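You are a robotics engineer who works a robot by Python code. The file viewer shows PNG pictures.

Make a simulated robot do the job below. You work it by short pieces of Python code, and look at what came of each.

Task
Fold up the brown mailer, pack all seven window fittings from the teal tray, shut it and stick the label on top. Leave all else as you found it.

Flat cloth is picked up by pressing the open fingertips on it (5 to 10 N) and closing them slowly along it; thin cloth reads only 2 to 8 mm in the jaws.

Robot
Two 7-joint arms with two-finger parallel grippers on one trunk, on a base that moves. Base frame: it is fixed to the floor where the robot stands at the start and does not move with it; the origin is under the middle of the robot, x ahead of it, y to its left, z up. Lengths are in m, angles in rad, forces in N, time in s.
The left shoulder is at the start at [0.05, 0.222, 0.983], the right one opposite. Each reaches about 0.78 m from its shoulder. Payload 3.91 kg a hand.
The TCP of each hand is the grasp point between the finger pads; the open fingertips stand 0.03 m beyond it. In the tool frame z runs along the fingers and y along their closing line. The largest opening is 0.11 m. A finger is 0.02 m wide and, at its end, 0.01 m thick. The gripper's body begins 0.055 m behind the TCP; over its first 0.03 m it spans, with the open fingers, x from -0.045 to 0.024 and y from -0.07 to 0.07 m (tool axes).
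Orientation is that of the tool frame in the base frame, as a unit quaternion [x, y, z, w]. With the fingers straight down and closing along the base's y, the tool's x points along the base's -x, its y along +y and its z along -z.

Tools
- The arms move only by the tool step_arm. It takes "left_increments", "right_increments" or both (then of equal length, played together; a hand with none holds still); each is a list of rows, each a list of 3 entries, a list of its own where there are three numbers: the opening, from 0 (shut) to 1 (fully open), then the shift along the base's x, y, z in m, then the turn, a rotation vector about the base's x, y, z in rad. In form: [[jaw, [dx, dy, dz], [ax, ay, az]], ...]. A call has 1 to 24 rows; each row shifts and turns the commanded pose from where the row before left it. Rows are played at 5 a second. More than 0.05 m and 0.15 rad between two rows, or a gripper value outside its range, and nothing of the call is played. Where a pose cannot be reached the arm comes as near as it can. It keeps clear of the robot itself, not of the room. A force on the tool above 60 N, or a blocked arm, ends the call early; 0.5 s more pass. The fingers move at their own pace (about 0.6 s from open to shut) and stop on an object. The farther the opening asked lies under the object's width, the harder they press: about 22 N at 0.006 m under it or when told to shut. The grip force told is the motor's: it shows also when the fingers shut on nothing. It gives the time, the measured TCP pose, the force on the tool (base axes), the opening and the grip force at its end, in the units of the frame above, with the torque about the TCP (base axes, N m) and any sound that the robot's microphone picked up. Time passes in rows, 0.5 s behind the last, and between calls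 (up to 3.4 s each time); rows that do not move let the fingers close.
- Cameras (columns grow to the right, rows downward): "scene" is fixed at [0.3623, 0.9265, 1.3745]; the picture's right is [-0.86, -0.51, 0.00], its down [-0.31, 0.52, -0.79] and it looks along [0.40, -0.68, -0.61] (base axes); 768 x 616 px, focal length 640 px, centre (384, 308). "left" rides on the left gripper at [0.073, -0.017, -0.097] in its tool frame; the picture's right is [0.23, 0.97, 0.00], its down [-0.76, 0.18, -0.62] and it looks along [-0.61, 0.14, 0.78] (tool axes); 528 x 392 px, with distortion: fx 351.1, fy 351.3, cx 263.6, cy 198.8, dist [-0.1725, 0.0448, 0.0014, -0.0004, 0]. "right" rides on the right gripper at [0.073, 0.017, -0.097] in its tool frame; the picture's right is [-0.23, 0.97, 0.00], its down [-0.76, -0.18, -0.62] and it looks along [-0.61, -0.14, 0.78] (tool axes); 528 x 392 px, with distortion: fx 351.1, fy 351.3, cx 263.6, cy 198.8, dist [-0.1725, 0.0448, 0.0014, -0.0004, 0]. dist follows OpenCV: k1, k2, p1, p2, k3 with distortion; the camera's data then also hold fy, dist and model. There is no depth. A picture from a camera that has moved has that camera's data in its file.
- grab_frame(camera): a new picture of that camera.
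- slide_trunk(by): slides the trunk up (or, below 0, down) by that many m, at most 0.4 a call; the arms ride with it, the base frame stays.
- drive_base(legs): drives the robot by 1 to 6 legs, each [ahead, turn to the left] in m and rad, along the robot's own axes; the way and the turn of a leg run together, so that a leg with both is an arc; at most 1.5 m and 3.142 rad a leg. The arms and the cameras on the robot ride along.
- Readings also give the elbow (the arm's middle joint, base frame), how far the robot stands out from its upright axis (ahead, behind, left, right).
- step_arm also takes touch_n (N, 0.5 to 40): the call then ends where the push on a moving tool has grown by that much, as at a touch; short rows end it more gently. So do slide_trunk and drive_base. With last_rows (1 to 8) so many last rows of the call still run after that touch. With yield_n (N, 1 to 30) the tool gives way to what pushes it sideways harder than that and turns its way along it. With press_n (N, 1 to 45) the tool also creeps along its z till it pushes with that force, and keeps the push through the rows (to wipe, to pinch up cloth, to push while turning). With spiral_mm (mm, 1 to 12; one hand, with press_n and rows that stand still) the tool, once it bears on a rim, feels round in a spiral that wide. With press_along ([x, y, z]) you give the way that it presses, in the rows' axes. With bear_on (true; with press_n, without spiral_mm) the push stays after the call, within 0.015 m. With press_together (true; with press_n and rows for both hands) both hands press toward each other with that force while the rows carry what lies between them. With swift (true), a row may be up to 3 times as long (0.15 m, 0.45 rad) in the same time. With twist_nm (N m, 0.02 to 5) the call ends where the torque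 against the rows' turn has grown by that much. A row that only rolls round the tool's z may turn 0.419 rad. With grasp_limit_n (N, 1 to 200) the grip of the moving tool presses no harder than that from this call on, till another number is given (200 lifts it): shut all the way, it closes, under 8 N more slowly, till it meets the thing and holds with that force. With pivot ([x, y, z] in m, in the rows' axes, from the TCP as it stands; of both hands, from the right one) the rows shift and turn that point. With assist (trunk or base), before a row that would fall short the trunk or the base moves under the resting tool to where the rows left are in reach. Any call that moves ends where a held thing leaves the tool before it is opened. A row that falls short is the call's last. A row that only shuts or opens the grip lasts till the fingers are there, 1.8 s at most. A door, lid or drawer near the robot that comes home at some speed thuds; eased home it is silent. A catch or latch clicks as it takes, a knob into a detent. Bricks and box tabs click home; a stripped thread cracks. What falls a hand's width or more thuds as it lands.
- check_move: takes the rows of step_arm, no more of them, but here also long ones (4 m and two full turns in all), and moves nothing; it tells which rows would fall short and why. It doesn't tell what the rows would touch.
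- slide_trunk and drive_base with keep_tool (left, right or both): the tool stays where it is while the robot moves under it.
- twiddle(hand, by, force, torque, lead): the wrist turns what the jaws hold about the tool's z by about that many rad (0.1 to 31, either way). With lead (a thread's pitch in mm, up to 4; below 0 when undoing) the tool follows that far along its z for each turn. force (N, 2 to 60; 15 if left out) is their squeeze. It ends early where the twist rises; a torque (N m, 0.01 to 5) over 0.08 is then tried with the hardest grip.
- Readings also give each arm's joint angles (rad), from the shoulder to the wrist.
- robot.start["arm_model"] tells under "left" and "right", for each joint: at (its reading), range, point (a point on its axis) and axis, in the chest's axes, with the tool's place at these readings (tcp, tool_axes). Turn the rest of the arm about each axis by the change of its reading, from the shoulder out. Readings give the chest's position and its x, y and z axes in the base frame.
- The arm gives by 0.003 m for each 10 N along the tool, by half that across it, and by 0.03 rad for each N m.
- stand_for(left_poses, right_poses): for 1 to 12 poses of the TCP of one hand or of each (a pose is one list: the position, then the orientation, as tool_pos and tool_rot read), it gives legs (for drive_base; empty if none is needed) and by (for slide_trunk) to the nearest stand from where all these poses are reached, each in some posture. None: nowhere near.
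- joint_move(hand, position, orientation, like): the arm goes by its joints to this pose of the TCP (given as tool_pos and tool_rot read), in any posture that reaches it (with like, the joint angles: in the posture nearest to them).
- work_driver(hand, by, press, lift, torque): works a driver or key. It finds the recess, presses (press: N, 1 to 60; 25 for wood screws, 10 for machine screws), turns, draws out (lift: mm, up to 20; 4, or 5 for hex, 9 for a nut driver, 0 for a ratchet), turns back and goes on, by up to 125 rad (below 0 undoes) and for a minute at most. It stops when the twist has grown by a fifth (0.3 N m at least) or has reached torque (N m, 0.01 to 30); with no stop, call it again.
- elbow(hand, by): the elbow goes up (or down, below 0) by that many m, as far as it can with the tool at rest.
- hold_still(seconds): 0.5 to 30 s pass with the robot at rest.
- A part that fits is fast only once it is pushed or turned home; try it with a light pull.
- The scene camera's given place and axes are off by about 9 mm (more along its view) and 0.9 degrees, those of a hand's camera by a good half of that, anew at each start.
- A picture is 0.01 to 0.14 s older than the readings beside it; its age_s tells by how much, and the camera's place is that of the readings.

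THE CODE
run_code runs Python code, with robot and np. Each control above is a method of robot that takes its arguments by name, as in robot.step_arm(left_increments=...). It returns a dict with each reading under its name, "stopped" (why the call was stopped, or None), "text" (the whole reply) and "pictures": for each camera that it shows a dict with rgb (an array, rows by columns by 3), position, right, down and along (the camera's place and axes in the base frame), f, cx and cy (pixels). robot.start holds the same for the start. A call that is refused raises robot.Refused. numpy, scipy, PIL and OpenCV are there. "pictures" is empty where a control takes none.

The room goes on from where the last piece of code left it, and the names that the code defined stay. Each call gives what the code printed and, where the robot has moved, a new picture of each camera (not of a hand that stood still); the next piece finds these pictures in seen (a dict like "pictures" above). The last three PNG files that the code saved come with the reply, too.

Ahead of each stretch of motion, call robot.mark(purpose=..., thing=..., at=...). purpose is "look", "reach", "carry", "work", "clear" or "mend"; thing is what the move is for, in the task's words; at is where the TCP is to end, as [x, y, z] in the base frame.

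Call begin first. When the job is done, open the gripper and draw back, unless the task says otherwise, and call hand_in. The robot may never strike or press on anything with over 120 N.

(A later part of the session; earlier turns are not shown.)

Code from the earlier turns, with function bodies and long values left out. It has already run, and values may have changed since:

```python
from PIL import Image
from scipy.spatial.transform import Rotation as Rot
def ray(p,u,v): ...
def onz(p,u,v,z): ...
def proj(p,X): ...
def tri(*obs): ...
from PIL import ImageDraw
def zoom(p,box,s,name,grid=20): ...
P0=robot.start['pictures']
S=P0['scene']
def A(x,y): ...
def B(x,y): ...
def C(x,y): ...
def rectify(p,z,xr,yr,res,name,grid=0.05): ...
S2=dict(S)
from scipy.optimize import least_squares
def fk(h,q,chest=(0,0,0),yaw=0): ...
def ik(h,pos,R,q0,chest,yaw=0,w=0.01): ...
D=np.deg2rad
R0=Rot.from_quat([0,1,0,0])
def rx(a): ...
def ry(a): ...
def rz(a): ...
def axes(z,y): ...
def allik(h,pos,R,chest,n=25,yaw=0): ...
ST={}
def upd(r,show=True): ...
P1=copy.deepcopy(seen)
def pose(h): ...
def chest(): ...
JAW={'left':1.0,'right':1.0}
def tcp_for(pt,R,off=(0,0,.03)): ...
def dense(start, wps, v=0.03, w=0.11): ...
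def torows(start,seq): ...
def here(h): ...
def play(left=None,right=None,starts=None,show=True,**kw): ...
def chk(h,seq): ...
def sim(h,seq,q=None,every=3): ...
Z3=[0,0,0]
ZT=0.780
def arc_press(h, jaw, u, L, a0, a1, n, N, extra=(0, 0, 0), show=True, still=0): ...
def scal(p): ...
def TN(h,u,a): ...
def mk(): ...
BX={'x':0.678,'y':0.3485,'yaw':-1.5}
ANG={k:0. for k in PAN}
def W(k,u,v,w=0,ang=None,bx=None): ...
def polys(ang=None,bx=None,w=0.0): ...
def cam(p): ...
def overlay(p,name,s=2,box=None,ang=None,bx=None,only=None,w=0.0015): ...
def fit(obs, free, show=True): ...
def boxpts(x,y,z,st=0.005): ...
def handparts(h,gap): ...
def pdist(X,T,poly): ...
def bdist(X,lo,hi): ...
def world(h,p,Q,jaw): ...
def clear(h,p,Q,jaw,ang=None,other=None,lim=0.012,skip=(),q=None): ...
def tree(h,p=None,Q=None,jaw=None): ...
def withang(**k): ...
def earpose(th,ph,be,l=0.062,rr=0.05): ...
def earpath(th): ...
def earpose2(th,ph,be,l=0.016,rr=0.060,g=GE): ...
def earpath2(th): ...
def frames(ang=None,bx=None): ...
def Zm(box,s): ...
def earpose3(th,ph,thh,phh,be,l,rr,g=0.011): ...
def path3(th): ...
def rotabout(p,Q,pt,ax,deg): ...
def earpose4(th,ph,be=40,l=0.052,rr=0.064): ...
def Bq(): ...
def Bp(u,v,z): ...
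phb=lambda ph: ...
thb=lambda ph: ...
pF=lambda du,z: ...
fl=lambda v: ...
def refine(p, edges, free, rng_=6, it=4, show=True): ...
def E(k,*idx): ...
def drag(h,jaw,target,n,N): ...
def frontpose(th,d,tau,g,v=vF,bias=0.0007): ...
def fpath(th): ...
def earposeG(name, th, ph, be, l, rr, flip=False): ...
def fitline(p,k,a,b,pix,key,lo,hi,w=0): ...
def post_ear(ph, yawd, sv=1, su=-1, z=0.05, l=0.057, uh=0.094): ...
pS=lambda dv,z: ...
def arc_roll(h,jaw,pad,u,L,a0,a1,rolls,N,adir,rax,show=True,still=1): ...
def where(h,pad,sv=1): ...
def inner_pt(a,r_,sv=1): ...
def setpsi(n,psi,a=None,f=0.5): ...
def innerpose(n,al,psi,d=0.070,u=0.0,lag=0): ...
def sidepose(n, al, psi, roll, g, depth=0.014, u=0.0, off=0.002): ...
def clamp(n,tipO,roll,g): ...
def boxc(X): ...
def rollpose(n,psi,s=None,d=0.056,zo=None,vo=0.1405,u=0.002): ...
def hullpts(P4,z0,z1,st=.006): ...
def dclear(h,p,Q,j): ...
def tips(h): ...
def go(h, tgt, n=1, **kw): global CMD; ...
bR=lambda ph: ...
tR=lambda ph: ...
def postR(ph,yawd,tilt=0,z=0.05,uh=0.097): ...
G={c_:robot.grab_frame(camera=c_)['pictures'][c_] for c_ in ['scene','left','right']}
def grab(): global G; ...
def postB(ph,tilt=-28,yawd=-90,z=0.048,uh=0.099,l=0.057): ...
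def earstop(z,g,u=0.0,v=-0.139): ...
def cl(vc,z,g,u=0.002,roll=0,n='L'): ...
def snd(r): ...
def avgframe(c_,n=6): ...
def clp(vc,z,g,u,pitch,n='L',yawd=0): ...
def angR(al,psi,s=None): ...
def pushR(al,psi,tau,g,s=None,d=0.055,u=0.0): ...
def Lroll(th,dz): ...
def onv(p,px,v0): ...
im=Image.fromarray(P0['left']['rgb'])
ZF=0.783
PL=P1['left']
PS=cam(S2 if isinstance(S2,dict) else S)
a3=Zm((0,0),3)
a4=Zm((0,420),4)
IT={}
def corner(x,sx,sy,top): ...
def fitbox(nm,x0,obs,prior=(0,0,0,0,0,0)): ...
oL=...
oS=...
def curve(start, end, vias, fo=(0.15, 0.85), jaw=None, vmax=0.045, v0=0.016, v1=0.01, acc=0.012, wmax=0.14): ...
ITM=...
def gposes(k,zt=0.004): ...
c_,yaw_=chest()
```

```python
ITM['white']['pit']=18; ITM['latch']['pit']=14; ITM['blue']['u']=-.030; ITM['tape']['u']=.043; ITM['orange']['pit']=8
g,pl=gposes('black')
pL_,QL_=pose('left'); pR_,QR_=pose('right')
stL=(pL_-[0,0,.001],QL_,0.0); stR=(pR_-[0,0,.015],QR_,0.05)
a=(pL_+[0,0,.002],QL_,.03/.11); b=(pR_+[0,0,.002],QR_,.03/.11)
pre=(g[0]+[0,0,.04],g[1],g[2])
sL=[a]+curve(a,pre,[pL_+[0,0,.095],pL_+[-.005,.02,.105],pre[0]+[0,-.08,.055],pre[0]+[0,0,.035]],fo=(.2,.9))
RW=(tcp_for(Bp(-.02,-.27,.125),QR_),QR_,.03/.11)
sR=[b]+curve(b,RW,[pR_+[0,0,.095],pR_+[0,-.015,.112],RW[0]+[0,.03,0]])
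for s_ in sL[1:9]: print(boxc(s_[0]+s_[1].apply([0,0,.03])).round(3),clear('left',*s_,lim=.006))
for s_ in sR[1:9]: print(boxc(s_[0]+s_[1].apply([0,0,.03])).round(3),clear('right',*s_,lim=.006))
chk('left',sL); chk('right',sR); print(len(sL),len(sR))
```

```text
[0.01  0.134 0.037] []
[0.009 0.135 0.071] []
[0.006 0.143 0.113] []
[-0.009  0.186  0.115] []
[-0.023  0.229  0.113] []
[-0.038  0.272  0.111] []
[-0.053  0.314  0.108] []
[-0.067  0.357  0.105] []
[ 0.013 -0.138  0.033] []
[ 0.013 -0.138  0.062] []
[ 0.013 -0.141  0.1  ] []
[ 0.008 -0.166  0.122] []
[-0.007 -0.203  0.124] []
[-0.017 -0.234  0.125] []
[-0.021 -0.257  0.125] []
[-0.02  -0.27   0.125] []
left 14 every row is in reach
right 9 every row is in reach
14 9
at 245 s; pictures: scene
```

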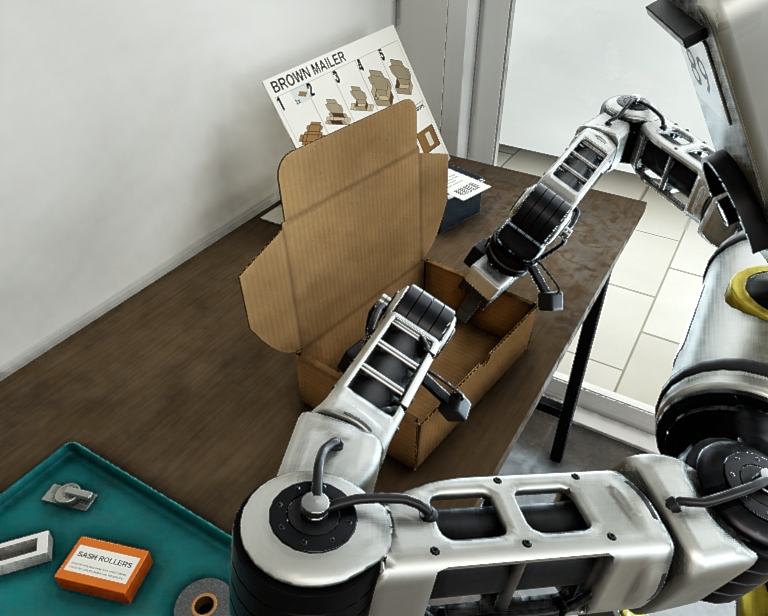

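```python
a=(pL_+[0,0,.002],QL_,.034/.11); b=(pR_+[0,0,.002],QR_,.034/.11)
sL=[a,a]+curve(a,pre,[pL_+[0,0,.085],pL_+[0,0,.118],pre[0]+[0,-.10,.06],pre[0]+[0,0,.035]],fo=(.25,.9),vmax=.04)
RW=(RW[0],RW[1],.034/.11)
sR=[b,b]+curve(b,RW,[pR_+[0,0,.085],pR_+[0,0,.118],RW[0]+[0,.03,0]],vmax=.035)
robot.mark(purpose='reach',thing='black window pull',at=fl(g[0]))
r=play(left=sL,right=sR,starts={'left':stL,'right':stR}); CL=sL[-1]; CR=sR[-1]
print(pose('left')[0]-CL[0],pose('right')[0]-CR[0])
grab()
def drawbox(p,names,name,s=2):
    im=Image.fromarray(p['rgb']);im=im.resize((im.width*s,im.height*s),Image.BICUBIC);d=ImageDraw.Draw(im)
    for k in names:
        x=IT[k]
        for top in (0,1):
            X=np.array([corner(x,sx,sy,top) for sx,sy in((-1,-1),(-1,1),(1,1),(1,-1),(-1,-1))]);c=X-np.array(p['position'])
            if (np.hypot(c@p['right'],c@p['down'])<1.3*(c@p['along'])).all(): d.line([tuple((q+.5)*s) for q in proj(p,X)],fill=(255,255,0))
    im.save(name)
IT['tape']=np.array([.658,.747,0,.053,.053,.018]); IT['white']=np.array([.871,.817,52,.095,.025,.014]); IT['latch']=np.array([.877,.7295,16,.055,.021,.003])
NM=['black','red','tape','blue','orange','latch','white']
drawbox(G['left'],NM,'l.png')
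```

```text
stopped: None
  L [0.6046, 0.8579, 0.86] F [1.6, -0.1, 0.1] T [-0.04, -0.04, 0.0] gap 0.0468 g 0.0 q [ 1.86  1.6  -1.64  1.72  1.54 -1.7   0.52]
  R [0.5777, 0.0892, 0.9327] F [-0.2, 1.3, 0.1] T [0.02, 0.0, 0.0] gap 0.0344 g 0.1 q [ 1.9   1.27 -1.36  2.43 -1.53  1.71 -1.88]
  > left joints allow a turn about the tool's z of: [3.491, -2.443]
  > right joints allow a turn about the tool's z of: [4.887, -1.047]
[-0.0005  0.0012  0.0025] [-0.0012  0.002   0.0004]
at 250 s; pictures: scene, right, left, l.png
```

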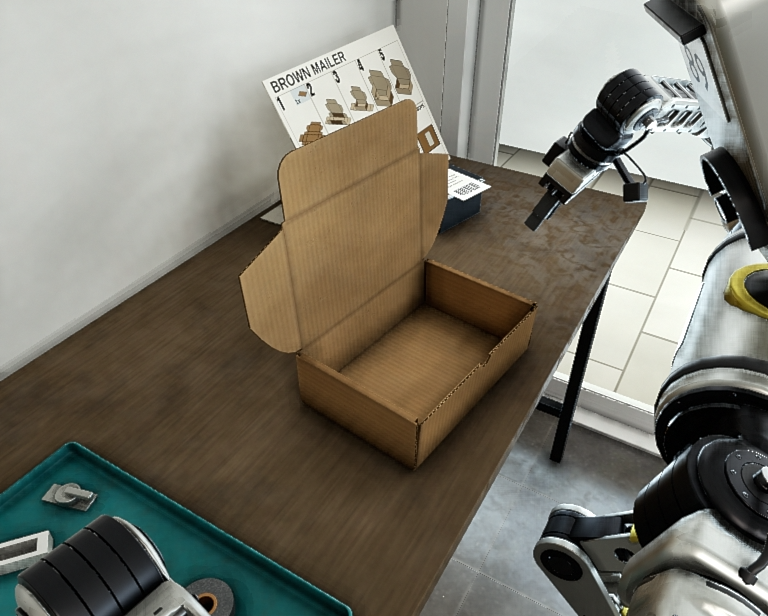

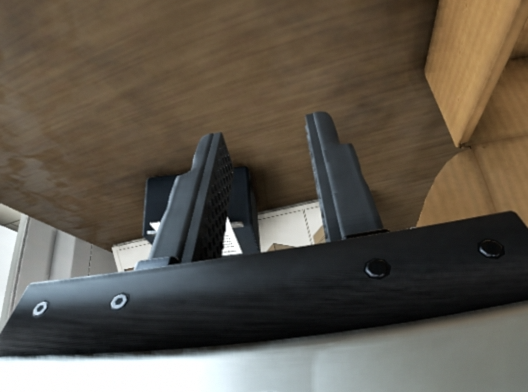

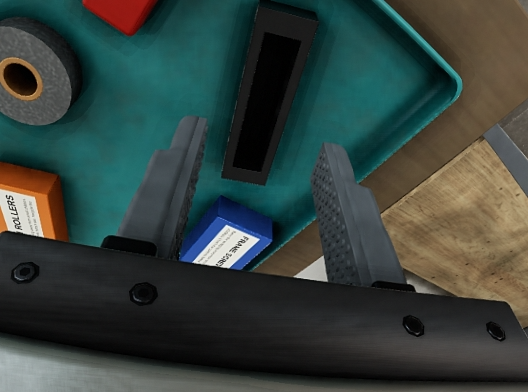

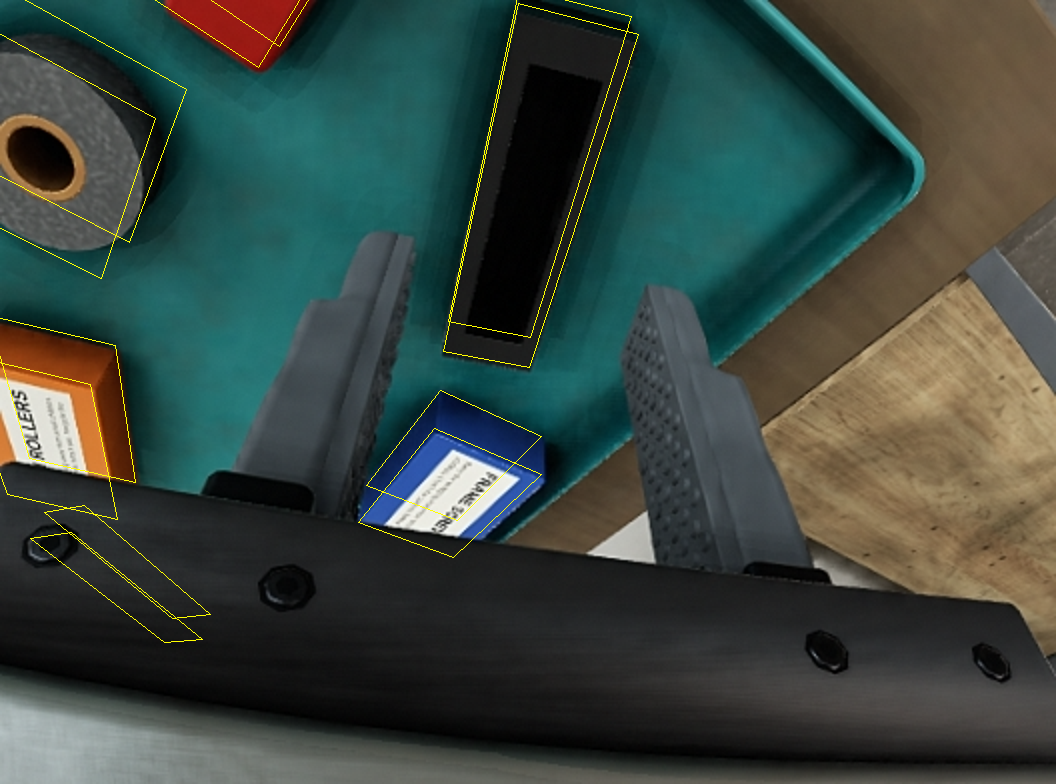

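```python
Sa=avgframe('scene',4); b0=dict(BX)
refine(Sa,E('tuck',2,3,4,6)+E('dustL',3,4,5)+E('dustR',3,4,5)+E('sideL',3,2)+E('front',6,0),['x','y','yaw','back'],rng_=4)
print(b0)
overlay(Sa,'o.png',s=4,box=(230,230,560,480))
r=play(left=dense(here('left'),[(g[0]+[0,0,.012],g[1],g[2],2),(*g,1)]),show=False)
r=upd(robot.step_arm(left_increments=[[0.0,Z3,Z3]],grasp_limit_n=12)); JAW['left']=0.0; CL=(g[0],g[1],0.0)
print(pose('left')[0]-g[0])
```

```text
{'x': 0.6418, 'y': 0.3533, 'yaw': -7.7903, 'back': 87.3918} 66 med 0.37
{'x': 0.6448526321744426, 'y': 0.35106975486928554, 'yaw': -7.200051881402256, 'z': 0, 'roll': 0, 'pitch': 0}
stopped: None
  L [0.6054, 0.8564, 0.8156] F [0.6, -1.0, 0.4] T [0.03, -0.02, -0.01] gap 0.0257 g 7.9 q [ 1.78  1.61 -1.7   1.73  1.53 -1.57  0.52]
  R [0.5793, 0.0885, 0.9318] F [0.0, -0.2, 0.0] T [-0.01, -0.01, 0.01] gap 0.0344 g 0.0 q [ 1.9   1.27 -1.36  2.43 -1.53  1.71 -1.88]
  > left joints allow a turn about the tool's z of: [3.491, -2.443]
[ 0.0003 -0.0003 -0.0019]
at 252 s; pictures: scene, left, o.png
```

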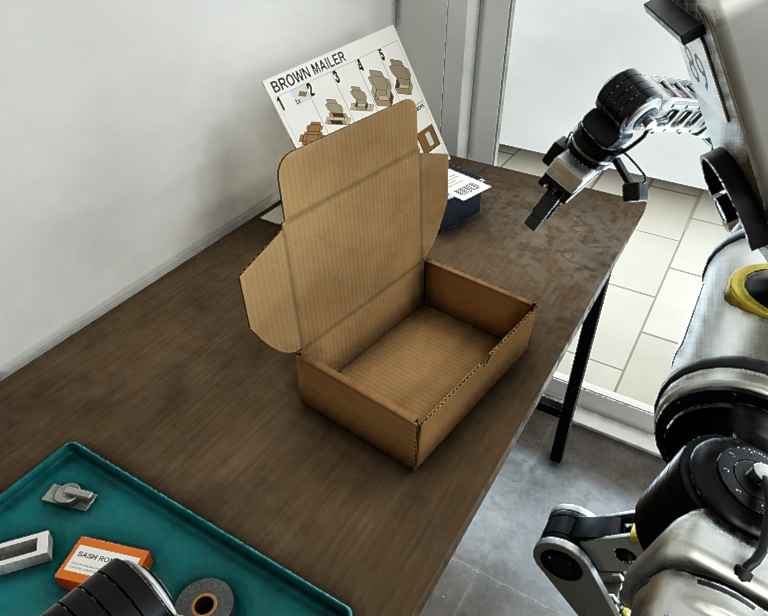

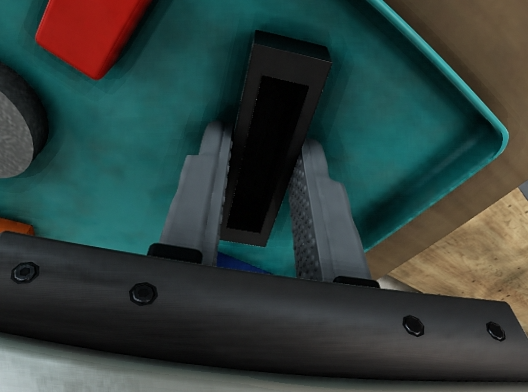

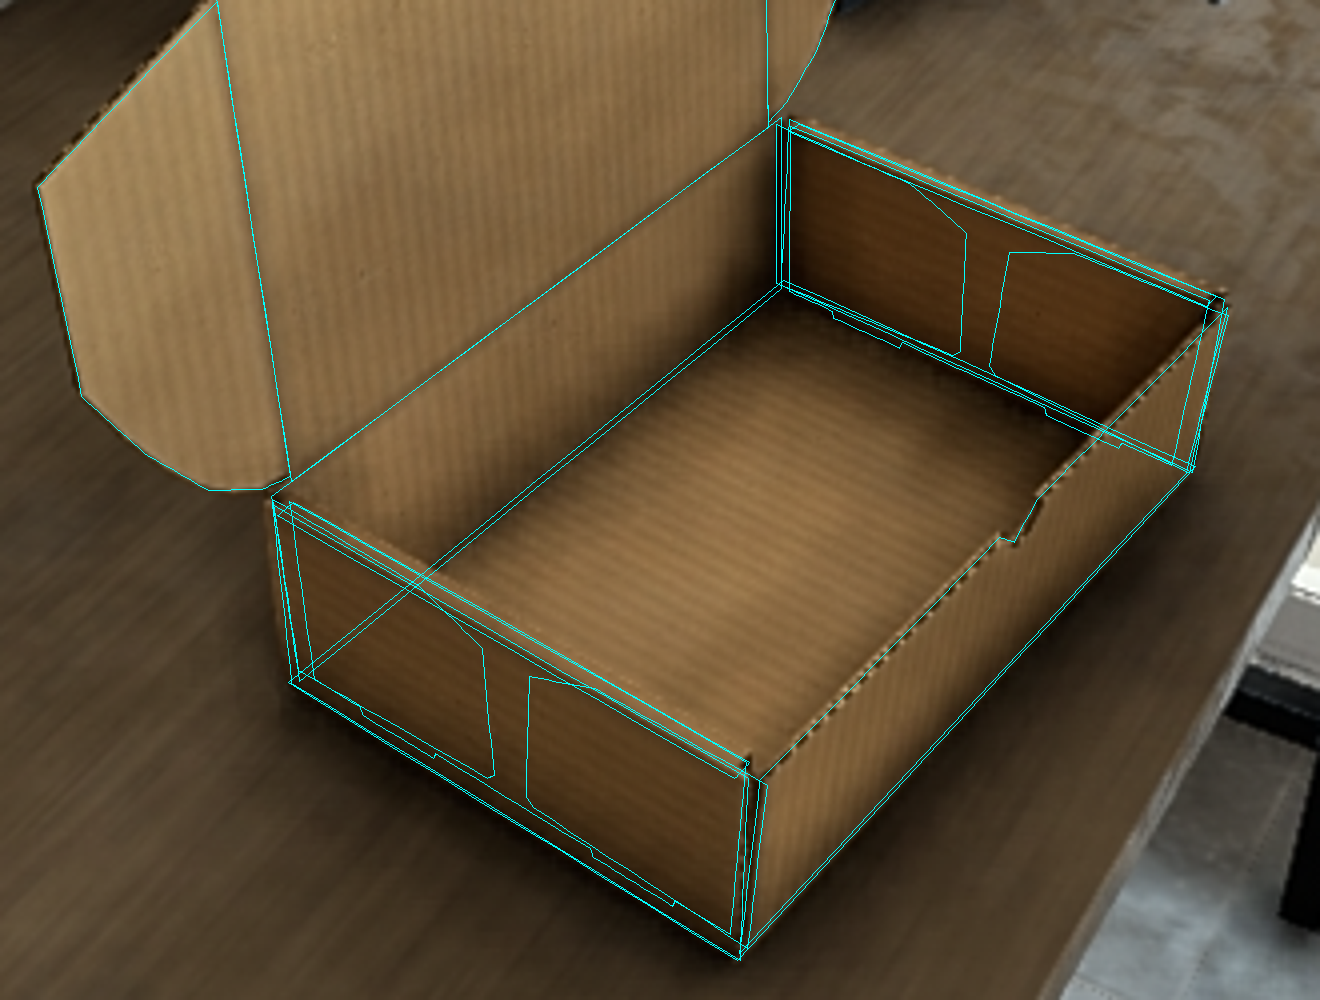

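```python
BX.update(x=.644,y=.351,yaw=-7.6)
def carry(k,dz=0.0,hi=0.108,run=True):
    global CL
    g,pl=gposes(k);st=here('left');z=st[0][2]
    tgt=(np.r_[pl[0][:2],z+0.0005+dz],pl[1],0.0)
    H=np.array([0,0,hi]);u_,v_,_=boxc(tgt[0])
    gate=np.r_[Bp(min(u_,0.02),0.24,0)[:2],z+hi]
    vias=[st[0]+[0,0,.06],np.r_[0.55*st[0][:2]+0.45*gate[:2],z+hi],gate]
    vias+=[tgt[0]+H+[0,0,.004],tgt[0]+[0,0,.05]]
    sq=curve(st,tgt,vias,fo=(.10,.55),vmax=.04,v0=.012,v1=.004,acc=.008)
    bad=[(i,c) for i,s_ in enumerate(sq) for c in [[x for x in clear('left',s_[0],s_[1],ITM[k]['w']/.11,lim=.012) if 'base' not in x and 'table' not in x]] if c]
    b=np.array([boxc(s_[0])-[0,0,z-ZF] for s_ in sq]);m=(b[:,1]<.14+.045)&(b[:,1]>.129-.035)
    print(len(sq),'bottom over wall',b[m].round(3).tolist(),bad)
    if not run: chk('left',sq); return sq
    robot.mark(purpose='carry',thing=ITM[k]['nm'],at=fl(tgt[0]))
    r=play(left=sq+[sq[-1]]);CL=sq[-1];print('err',pose('left')[0]-tgt[0]);return sq
sq=carry('black',run=False)
```

```text
23 bottom over wall [[0.019, 0.159, 0.112], [0.022, 0.121, 0.113]] [(0, ['f+/tray 0', 'f+/items 0', 'f-/tray 0', 'f-/items 0']), (1, ['f+/items 7', 'f-/items 7']), (22, ['body/sideR 9', 'body/spineR 9', 'body/innerR 9'])]
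left 23 every row is in reach
at 252 s; pictures: scene
```

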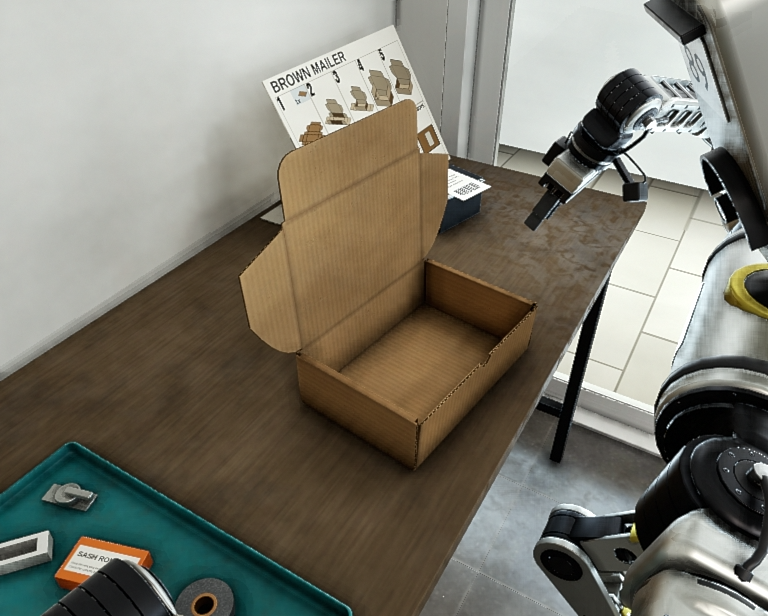

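```python
print(clear('left',*sq[-1][:2],.25,other=tree('right'),lim=.03))
sq=carry('black')
```

```text
['f+/base 2', 'f+/table 5', 'f-/base 2', 'f-/earFR 26', 'f-/earBR 14', 'f-/sideR 18', 'f-/spineR 11', 'f-/innerR 11', 'f-/table 5', 'body/lid 26', 'body/earFR 25', 'body/earBR 15', 'body/sideR 9', 'body/spineR 9', 'body/innerR 9', 'body/dustR 30']
23 bottom over wall [[0.019, 0.159, 0.112], [0.022, 0.121, 0.113]] [(0, ['f+/tray 0', 'f+/items 0', 'f-/tray 0', 'f-/items 0']), (1, ['f+/items 7', 'f-/items 7']), (22, ['body/sideR 9', 'body/spineR 9', 'body/innerR 9'])]
stopped: None
  L [0.6598, 0.258, 0.8154] F [-0.1, -0.3, -0.2] T [-0.01, -0.02, 0.02] gap 0.0255 g 11.2 q [ 1.73 -0.01 -1.68  1.44  1.65 -1.46  1.32]
  R [0.5793, 0.0886, 0.9318] F [0.3, 0.0, -0.2] T [0.01, 0.02, -0.04] gap 0.0344 g 0.0 q [ 1.9   1.27 -1.36  2.42 -1.52  1.71 -1.88]
  > left joints allow a turn about the tool's z of: [4.189, -1.745]
err [-0.0001 -0.0011 -0.0007]
at 257 s; pictures: scene, left
```

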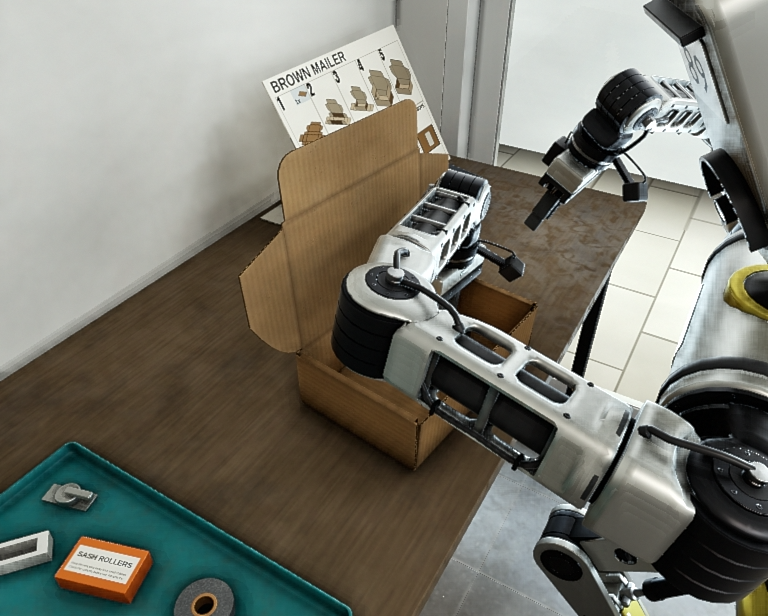

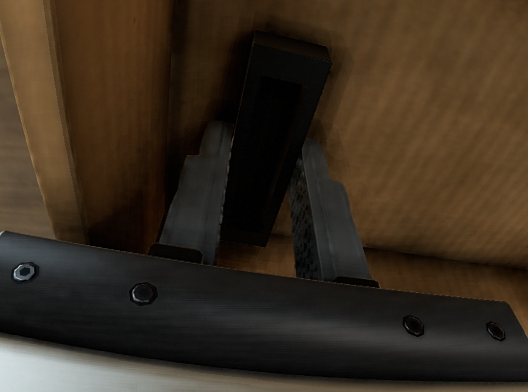

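```python
def reach(k,run=True,stop=0.0,hi=0.105,op=0.009):
    global CL
    g,pl=gposes(k);p0,Q0=CL[0],CL[1];j0=(ST['left_finger_gap']+op)/.11;st=(p0,Q0,j0);z=p0[2]
    u_,v_,_=boxc(p0);gate=np.r_[Bp(min(u_,0.02),0.24,0)[:2],z+hi]
    tgt=(g[0]+[0,0,stop],g[1],g[2])
    vias=[p0+[0,0,.05],p0+[0,0,hi+.004],gate,np.r_[0.75*g[0][:2]+0.25*gate[:2],g[0][2]+.085],g[0]+[0,0,.045+stop/2]]
    sq=curve(st,tgt,vias,fo=(.40,.85),jaw=([0,.3,.6,1],[j0,j0,g[2],g[2]]),vmax=.045,v0=.014,v1=.006,acc=.009)
    bad=[(i,c) for i,s_ in enumerate(sq) for c in [[x for x in clear('left',*s_,lim=.012) if x.split('/')[1].split()[0] not in('base','table','tray','items')]] if c]
    print(len(sq),bad)
    if not run: chk('left',sq); return sq
    robot.mark(purpose='clear',thing='packed fitting',at=fl(p0))
    upd(robot.step_arm(left_increments=[[j0,Z3,Z3]]),False);JAW['left']=j0
    robot.mark(purpose='reach',thing=ITM[k]['nm'],at=fl(g[0]))
    r=play(left=sq,starts={'left':st},show=bool(stop));CL=sq[-1]
    if not stop and not r['stopped']:
        r=upd(robot.step_arm(left_increments=[[0.0,Z3,Z3]]));JAW['left']=0.0;CL=(CL[0],CL[1],0.0)
    print('err',pose('left')[0]-tgt[0]);return sq
sq=reach('red',run=False)
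sq=reach('red')
```

```text
19 [(0, ['f-/earBR 11', 'f-/spineR 7', 'f-/innerR 7']), (1, ['f-/earBR 11', 'f-/spineR 7', 'f-/innerR 7'])]
left 19 every row is in reach
19 [(0, ['f-/earBR 11', 'f-/spineR 7', 'f-/innerR 7']), (1, ['f-/earBR 11', 'f-/spineR 7', 'f-/innerR 7'])]
stopped: None
  L [0.588, 0.7782, 0.8184] F [0.0, 0.4, -0.1] T [-0.02, 0.02, -0.02] gap 0.0251 g 11.0 q [ 1.72  1.62 -1.63  1.99  1.58 -1.59  0.3 ]
  R [0.5792, 0.0887, 0.9315] F [-0.4, -0.1, 1.1] T [-0.03, 0.0, 0.0] gap 0.0344 g 0.0 q [ 1.9   1.27 -1.36  2.43 -1.53  1.71 -1.88]
  > left joints allow a turn about the tool's z of: [3.316, -2.618]
err [0.0007 0.0001 0.001 ]
at 263 s; pictures: scene, left
```

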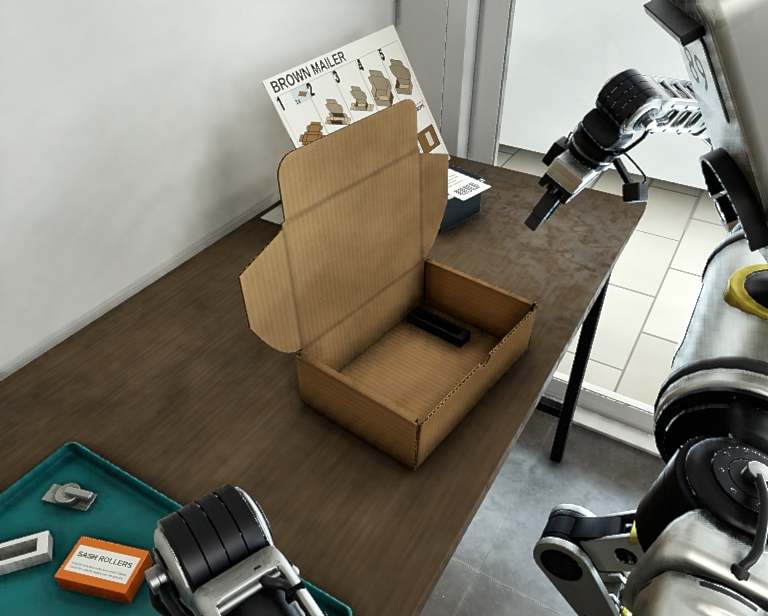

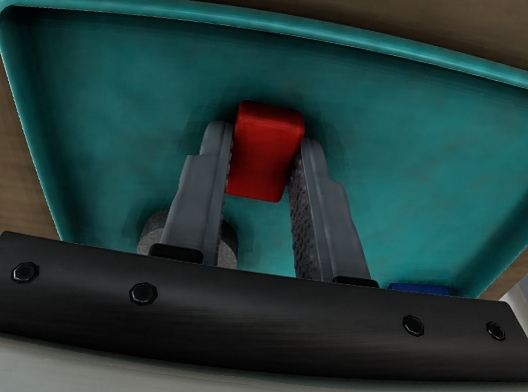

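```python
zoom(seen['scene'],(390,290,500,370),8,'z.png',grid=0)
ITM['red']['u']=-.045
sq=carry('red')
```

```text
20 bottom over wall [[-0.049, 0.175, 0.112], [-0.047, 0.135, 0.112], [-0.047, 0.095, 0.113]] [(0, ['f+/tray 1', 'f+/items 0', 'f-/tray 1', 'f-/items 0']), (19, ['body/spineR 12', 'body/innerR 12'])]
stopped: None
  L [0.5843, 0.2676, 0.8168] F [-0.4, -0.3, 0.2] T [0.0, 0.01, -0.02] gap 0.025 g 10.9 q [ 1.78  0.03 -1.7   1.73  1.69 -1.42  1.57]
  R [0.5791, 0.0887, 0.9314] F [0.4, 0.7, -0.1] T [-0.01, -0.01, -0.03] gap 0.0344 g 0.1 q [ 1.89  1.28 -1.36  2.43 -1.54  1.7  -1.88]
  > left joints allow a turn about the tool's z of: [4.538, -1.396]
err [-0.0017 -0.0014 -0.0021]
at 267 s; pictures: scene, left, z.png
```

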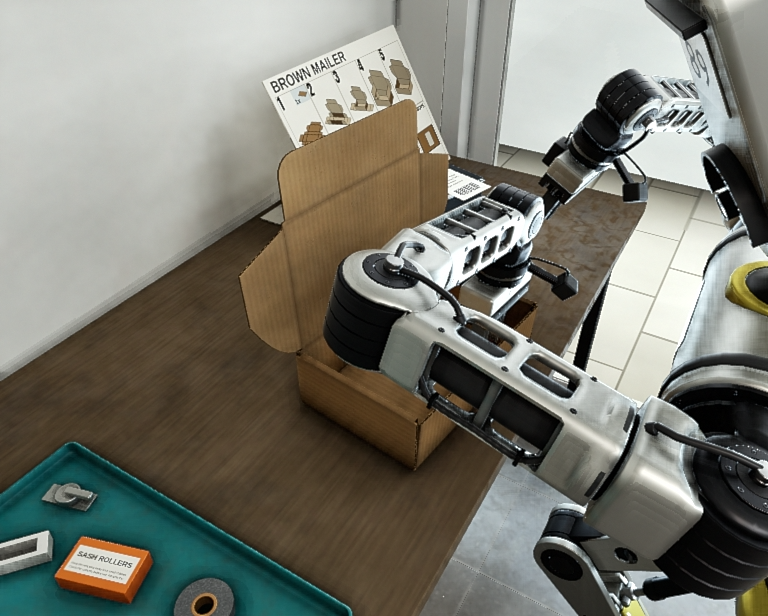

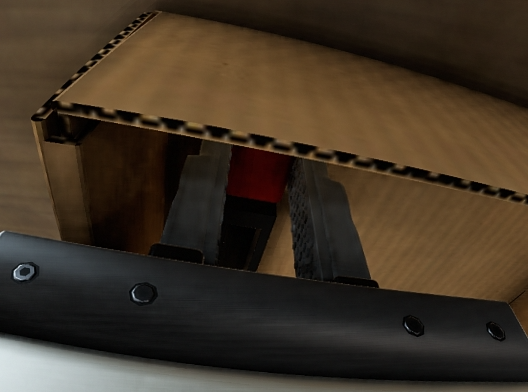

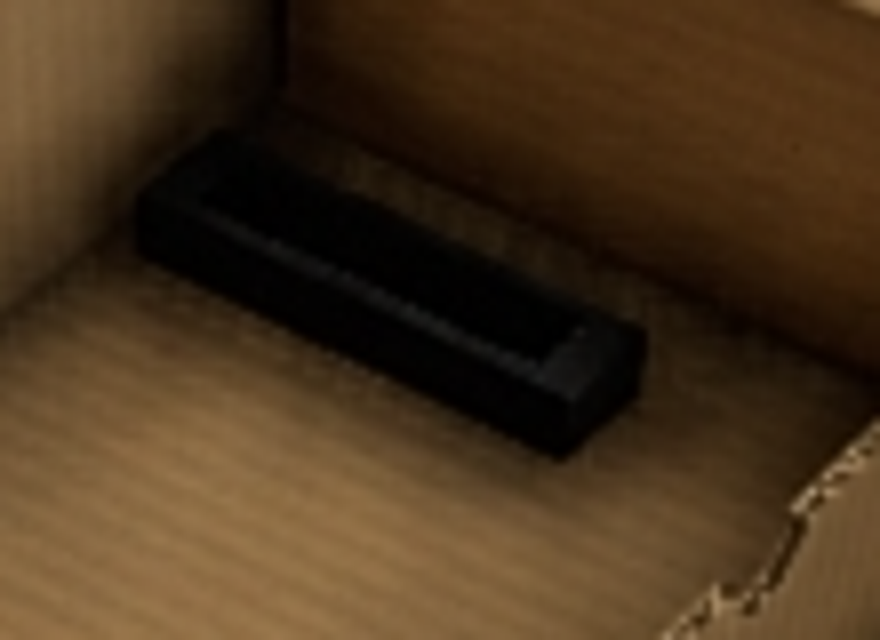

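```python
ITM['tape'].update(x=.6585,y=.7465)
sq=reach('tape')
```

```text
18 [(0, ['f-/earFR 11', 'f-/spineR 8', 'f-/innerR 8']), (1, ['f-/earFR 11', 'f-/spineR 8', 'f-/innerR 8'])]
stopped: None
  L [0.6557, 0.746, 0.8173] F [0.7, -0.3, 0.7] T [0.0, 0.0, -0.03] gap 0.0529 g 10.6 q [ 1.7   1.38 -1.65  1.84  1.57 -1.52  0.34]
  R [0.5792, 0.0887, 0.9315] F [-0.1, 0.2, -0.3] T [0.01, 0.05, 0.01] gap 0.0344 g 0.1 q [ 1.89  1.27 -1.36  2.43 -1.53  1.71 -1.88]
  > left joints allow a turn about the tool's z of: [3.316, -2.618]
err [-0.0003 -0.0008 -0.0003]
at 274 s; pictures: scene, left
```

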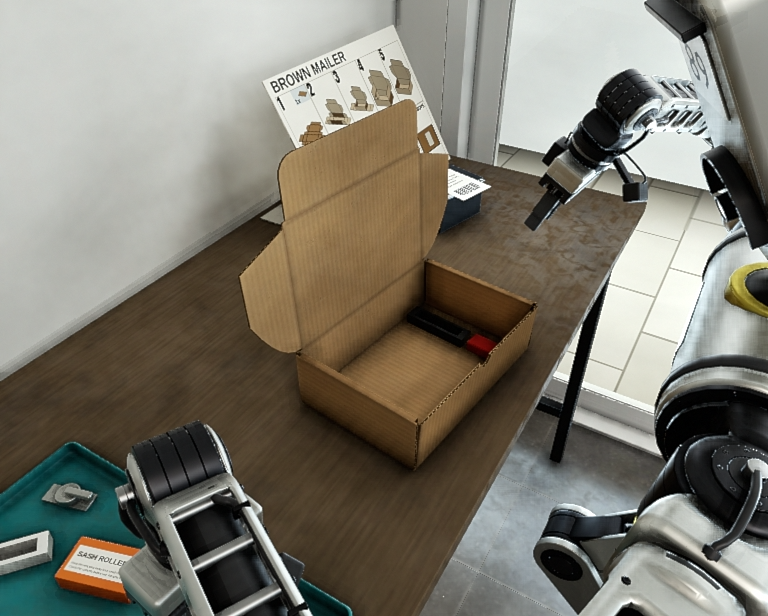

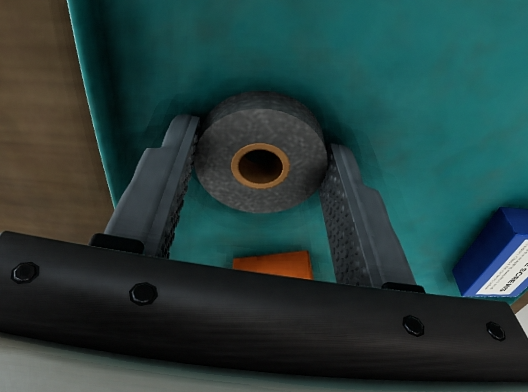

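```python
sq=carry('tape',run=False)
print([boxc(s_[0]).round(3).tolist() for s_ in sq[-9:]])
```

```text
16 bottom over wall [[0.029, 0.166, 0.113], [0.034, 0.128, 0.113]] [(0, ['f+/tray 0', 'f+/items 0', 'f-/tray 0', 'f-/items 0']), (1, ['f+/items 10', 'f-/items 10']), (15, ['body/sideL 10', 'body/spineL 9', 'body/innerL 9'])]
left 16 every row is in reach
[[0.023, 0.205, 0.146], [0.029, 0.166, 0.147], [0.034, 0.128, 0.147], [0.038, 0.09, 0.14], [0.04, 0.074, 0.11], [0.04, 0.074, 0.081], [0.04, 0.074, 0.059], [0.04, 0.074, 0.045], [0.04, 0.074, 0.038]]
at 274 s; pictures: scene
```

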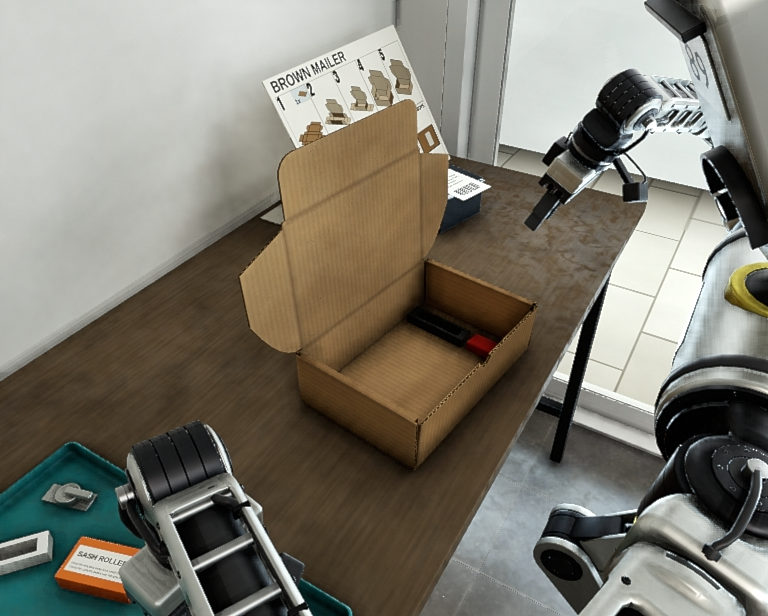

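```python
sq=carry('tape',dz=-0.0005)
sq=reach('blue',run=False); sim('left',sq,every=4)
```

```text
16 bottom over wall [[0.029, 0.166, 0.113], [0.034, 0.128, 0.113]] [(0, ['f+/tray 0', 'f+/items 0', 'f-/tray 0', 'f-/items 0']), (1, ['f+/items 10', 'f-/items 10']), (15, ['body/sideL 10', 'body/spineL 9', 'body/innerL 9'])]
stopped: None
  L [0.6931, 0.4208, 0.8161] F [0.6, 0.5, -0.1] T [0.01, -0.01, 0.02] gap 0.0532 g 10.5 q [ 1.7   0.49 -1.66  1.74  1.58 -1.48  1.12]
  R [0.5792, 0.0887, 0.9315] F [-0.7, 0.0, 0.1] T [-0.01, 0.0, 0.01] gap 0.0344 g 0.2 q [ 1.9   1.27 -1.36  2.43 -1.53  1.71 -1.88]
  > left joints allow a turn about the tool's z of: [4.014, -1.92]
err [-0.0008  0.0018 -0.0012]
21 [(0, ['f+/earBL 12', 'f+/spineL 8', 'f+/innerL 8']), (1, ['f+/spineL 8', 'f+/innerL 8'])]
left 21 every row is in reach
0 [0.694 0.419 0.836] [ 1.73  0.49 -1.64  1.73  1.61 -1.51  1.12] 0.0 0.0 elb [0.56 0.69 1.03]
4 [0.695 0.495 0.924] [ 1.87  0.69 -1.54  1.74  1.75 -1.69  0.94] 0.0 0.0 elb [0.53 0.74 1.06]
8 [0.698 0.634 0.918] [ 1.85  1.02 -1.54  1.71  1.72 -1.74  0.28] 0.0 0.0 elb [0.46 0.81 1.03]
12 [0.703 0.742 0.908] [ 1.83  1.15 -1.55  1.5   1.67 -1.79 -0.61] 0.0 0.0 elb [0.43 0.83 1.02]
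16 [0.709 0.849 0.886] [ 1.8   1.17 -1.59  1.17  1.58 -1.78 -1.51] 0.0 0.0 elb [0.43 0.83 1.02]
20 [0.711 0.897 0.817] [ 1.66  1.17 -1.63  1.01  1.59 -1.61 -1.68] 0.0 0.0 elb [0.43 0.83 1.  ]
at 277 s; pictures: scene, left
```

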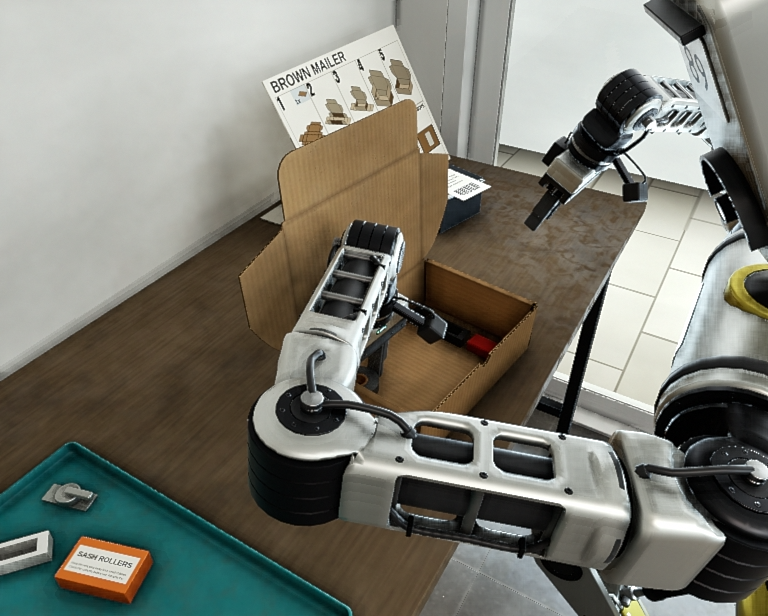

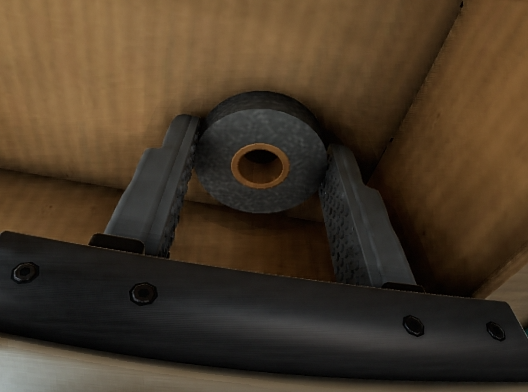

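```python
sq=reach('blue')
sq=carry('blue',run=False); print([boxc(s_[0]).round(3).tolist() for s_ in sq[-8:]])
```

```text
21 [(0, ['f+/earBL 12', 'f+/spineL 8', 'f+/innerL 8']), (1, ['f+/spineL 8', 'f+/innerL 8'])]
stopped: None
  L [0.7103, 0.8983, 0.8176] F [0.1, 0.0, -0.1] T [0.01, -0.01, 0.02] gap 0.0601 g 10.9 q [ 1.67  1.17 -1.64  1.    1.59 -1.61 -1.68]
  R [0.5792, 0.0887, 0.9315] F [0.8, 0.8, 0.1] T [0.0, 0.0, 0.03] gap 0.0344 g 0.1 q [ 1.9   1.27 -1.36  2.43 -1.52  1.71 -1.88]
  > left joints allow a turn about the tool's z of: [1.222, -4.538]
err [-0.0007  0.0013  0.0006]
19 bottom over wall [[-0.03, 0.175, 0.113], [-0.03, 0.135, 0.113], [-0.03, 0.096, 0.107]] [(0, ['f+/tray 1', 'f+/items 0', 'f-/tray 1', 'f-/items 0']), (1, ['f+/items 11', 'f-/items 11'])]
left 19 every row is in reach
[[-0.03, 0.175, 0.147], [-0.03, 0.135, 0.148], [-0.03, 0.096, 0.142], [-0.03, 0.076, 0.113], [-0.03, 0.076, 0.083], [-0.03, 0.076, 0.06], [-0.03, 0.076, 0.045], [-0.03, 0.076, 0.038]]
at 284 s; pictures: scene, left
```

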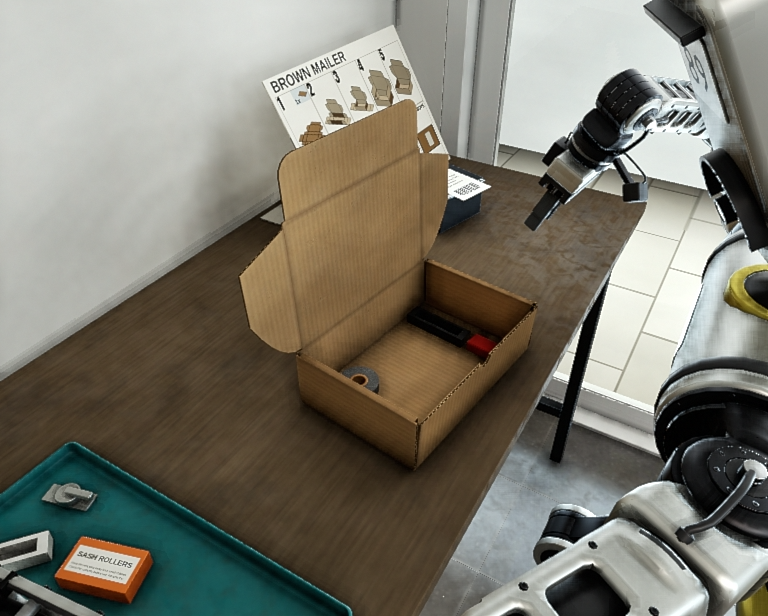

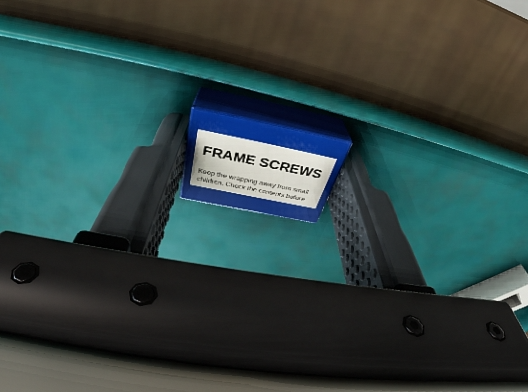

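```python
tp=boxc(onz(cam(seen['scene']),360.5,378,ZF+.018)); print(tp)
ITM['blue']['u']=-.031
sq=carry('blue',dz=-0.0005)
sq=reach('orange',run=False)
```

```text
[0.0415 0.0756 0.021 ]
19 bottom over wall [[-0.031, 0.175, 0.113], [-0.031, 0.135, 0.113], [-0.031, 0.096, 0.107]] [(0, ['f+/tray 1', 'f+/items 0', 'f-/tray 1', 'f-/items 0']), (1, ['f+/items 11', 'f-/items 11'])]
stopped: None
  L [0.6227, 0.4307, 0.8164] F [1.1, -0.6, -1.0] T [0.02, 0.0, -0.01] gap 0.0598 g 10.4 q [ 1.71  0.57 -1.65  1.96  1.68 -1.52 -0.31]
  R [0.5794, 0.0889, 0.9315] F [0.3, -0.3, 0.8] T [-0.02, -0.03, -0.01] gap 0.0344 g 0.0 q [ 1.9   1.27 -1.36  2.42 -1.52  1.71 -1.88]
  > left joints allow a turn about the tool's z of: [2.618, -3.316]
err [-0.0006  0.0003 -0.0012]
24 [(0, ['f-/front 9']), (1, ['f-/front 11'])]
left 24 every row is in reach
at 288 s; pictures: scene, left
```

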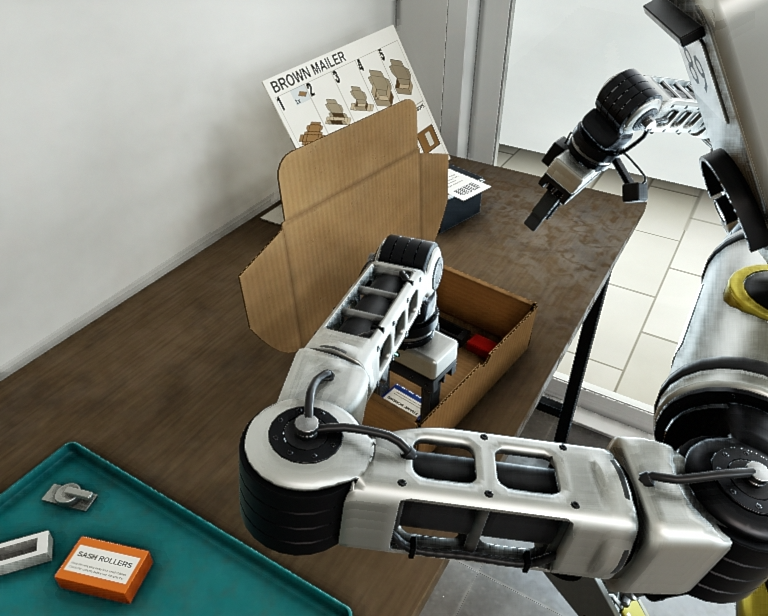

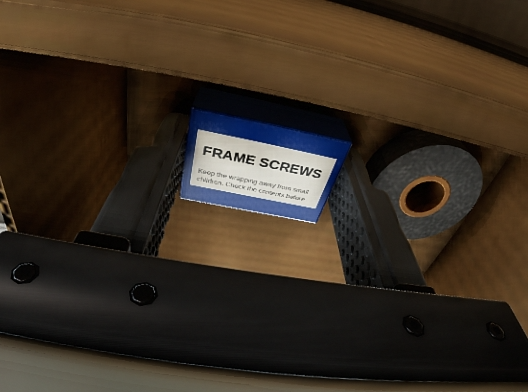

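```python
sq=reach('orange',op=.007)
sq=carry('orange',run=False); print([boxc(s_[0]).round(3).tolist() for s_ in sq[-8:]])
drawbox(seen['left'] if 0 else robot.grab_frame(camera='left')['pictures']['left'],['orange','latch','white'],'l.png')
```

```text
24 [(0, ['f-/front 10']), (1, ['f-/front 12'])]
stopped: None
  L [0.77, 0.7702, 0.8163] F [1.2, -0.4, 1.4] T [0.02, 0.02, 0.01] gap 0.0445 g 10.7 q [ 1.68  1.04 -1.68  1.3   1.55 -1.46  0.58]
  R [0.5794, 0.0889, 0.9315] F [0.2, -0.4, 0.6] T [0.01, -0.03, -0.01] gap 0.0344 g 0.2 q [ 1.9   1.27 -1.36  2.43 -1.53  1.71 -1.88]
  > left joints allow a turn about the tool's z of: [3.491, -2.443]
err [ 0.0012  0.0012 -0.0014]
18 bottom over wall [[0.027, 0.147, 0.113], [0.03, 0.107, 0.113]] [(0, ['f+/tray 0', 'f+/items 0', 'f-/tray 0', 'f-/items 0']), (1, ['f+/items 10', 'f-/items 10'])]
left 18 every row is in reach
[[0.03, 0.107, 0.147], [0.033, 0.067, 0.145], [0.036, 0.028, 0.139], [0.038, 0.005, 0.113], [0.038, 0.005, 0.082], [0.038, 0.005, 0.059], [0.038, 0.005, 0.044], [0.038, 0.005, 0.037]]
at 295 s; pictures: scene, left, l.png
```

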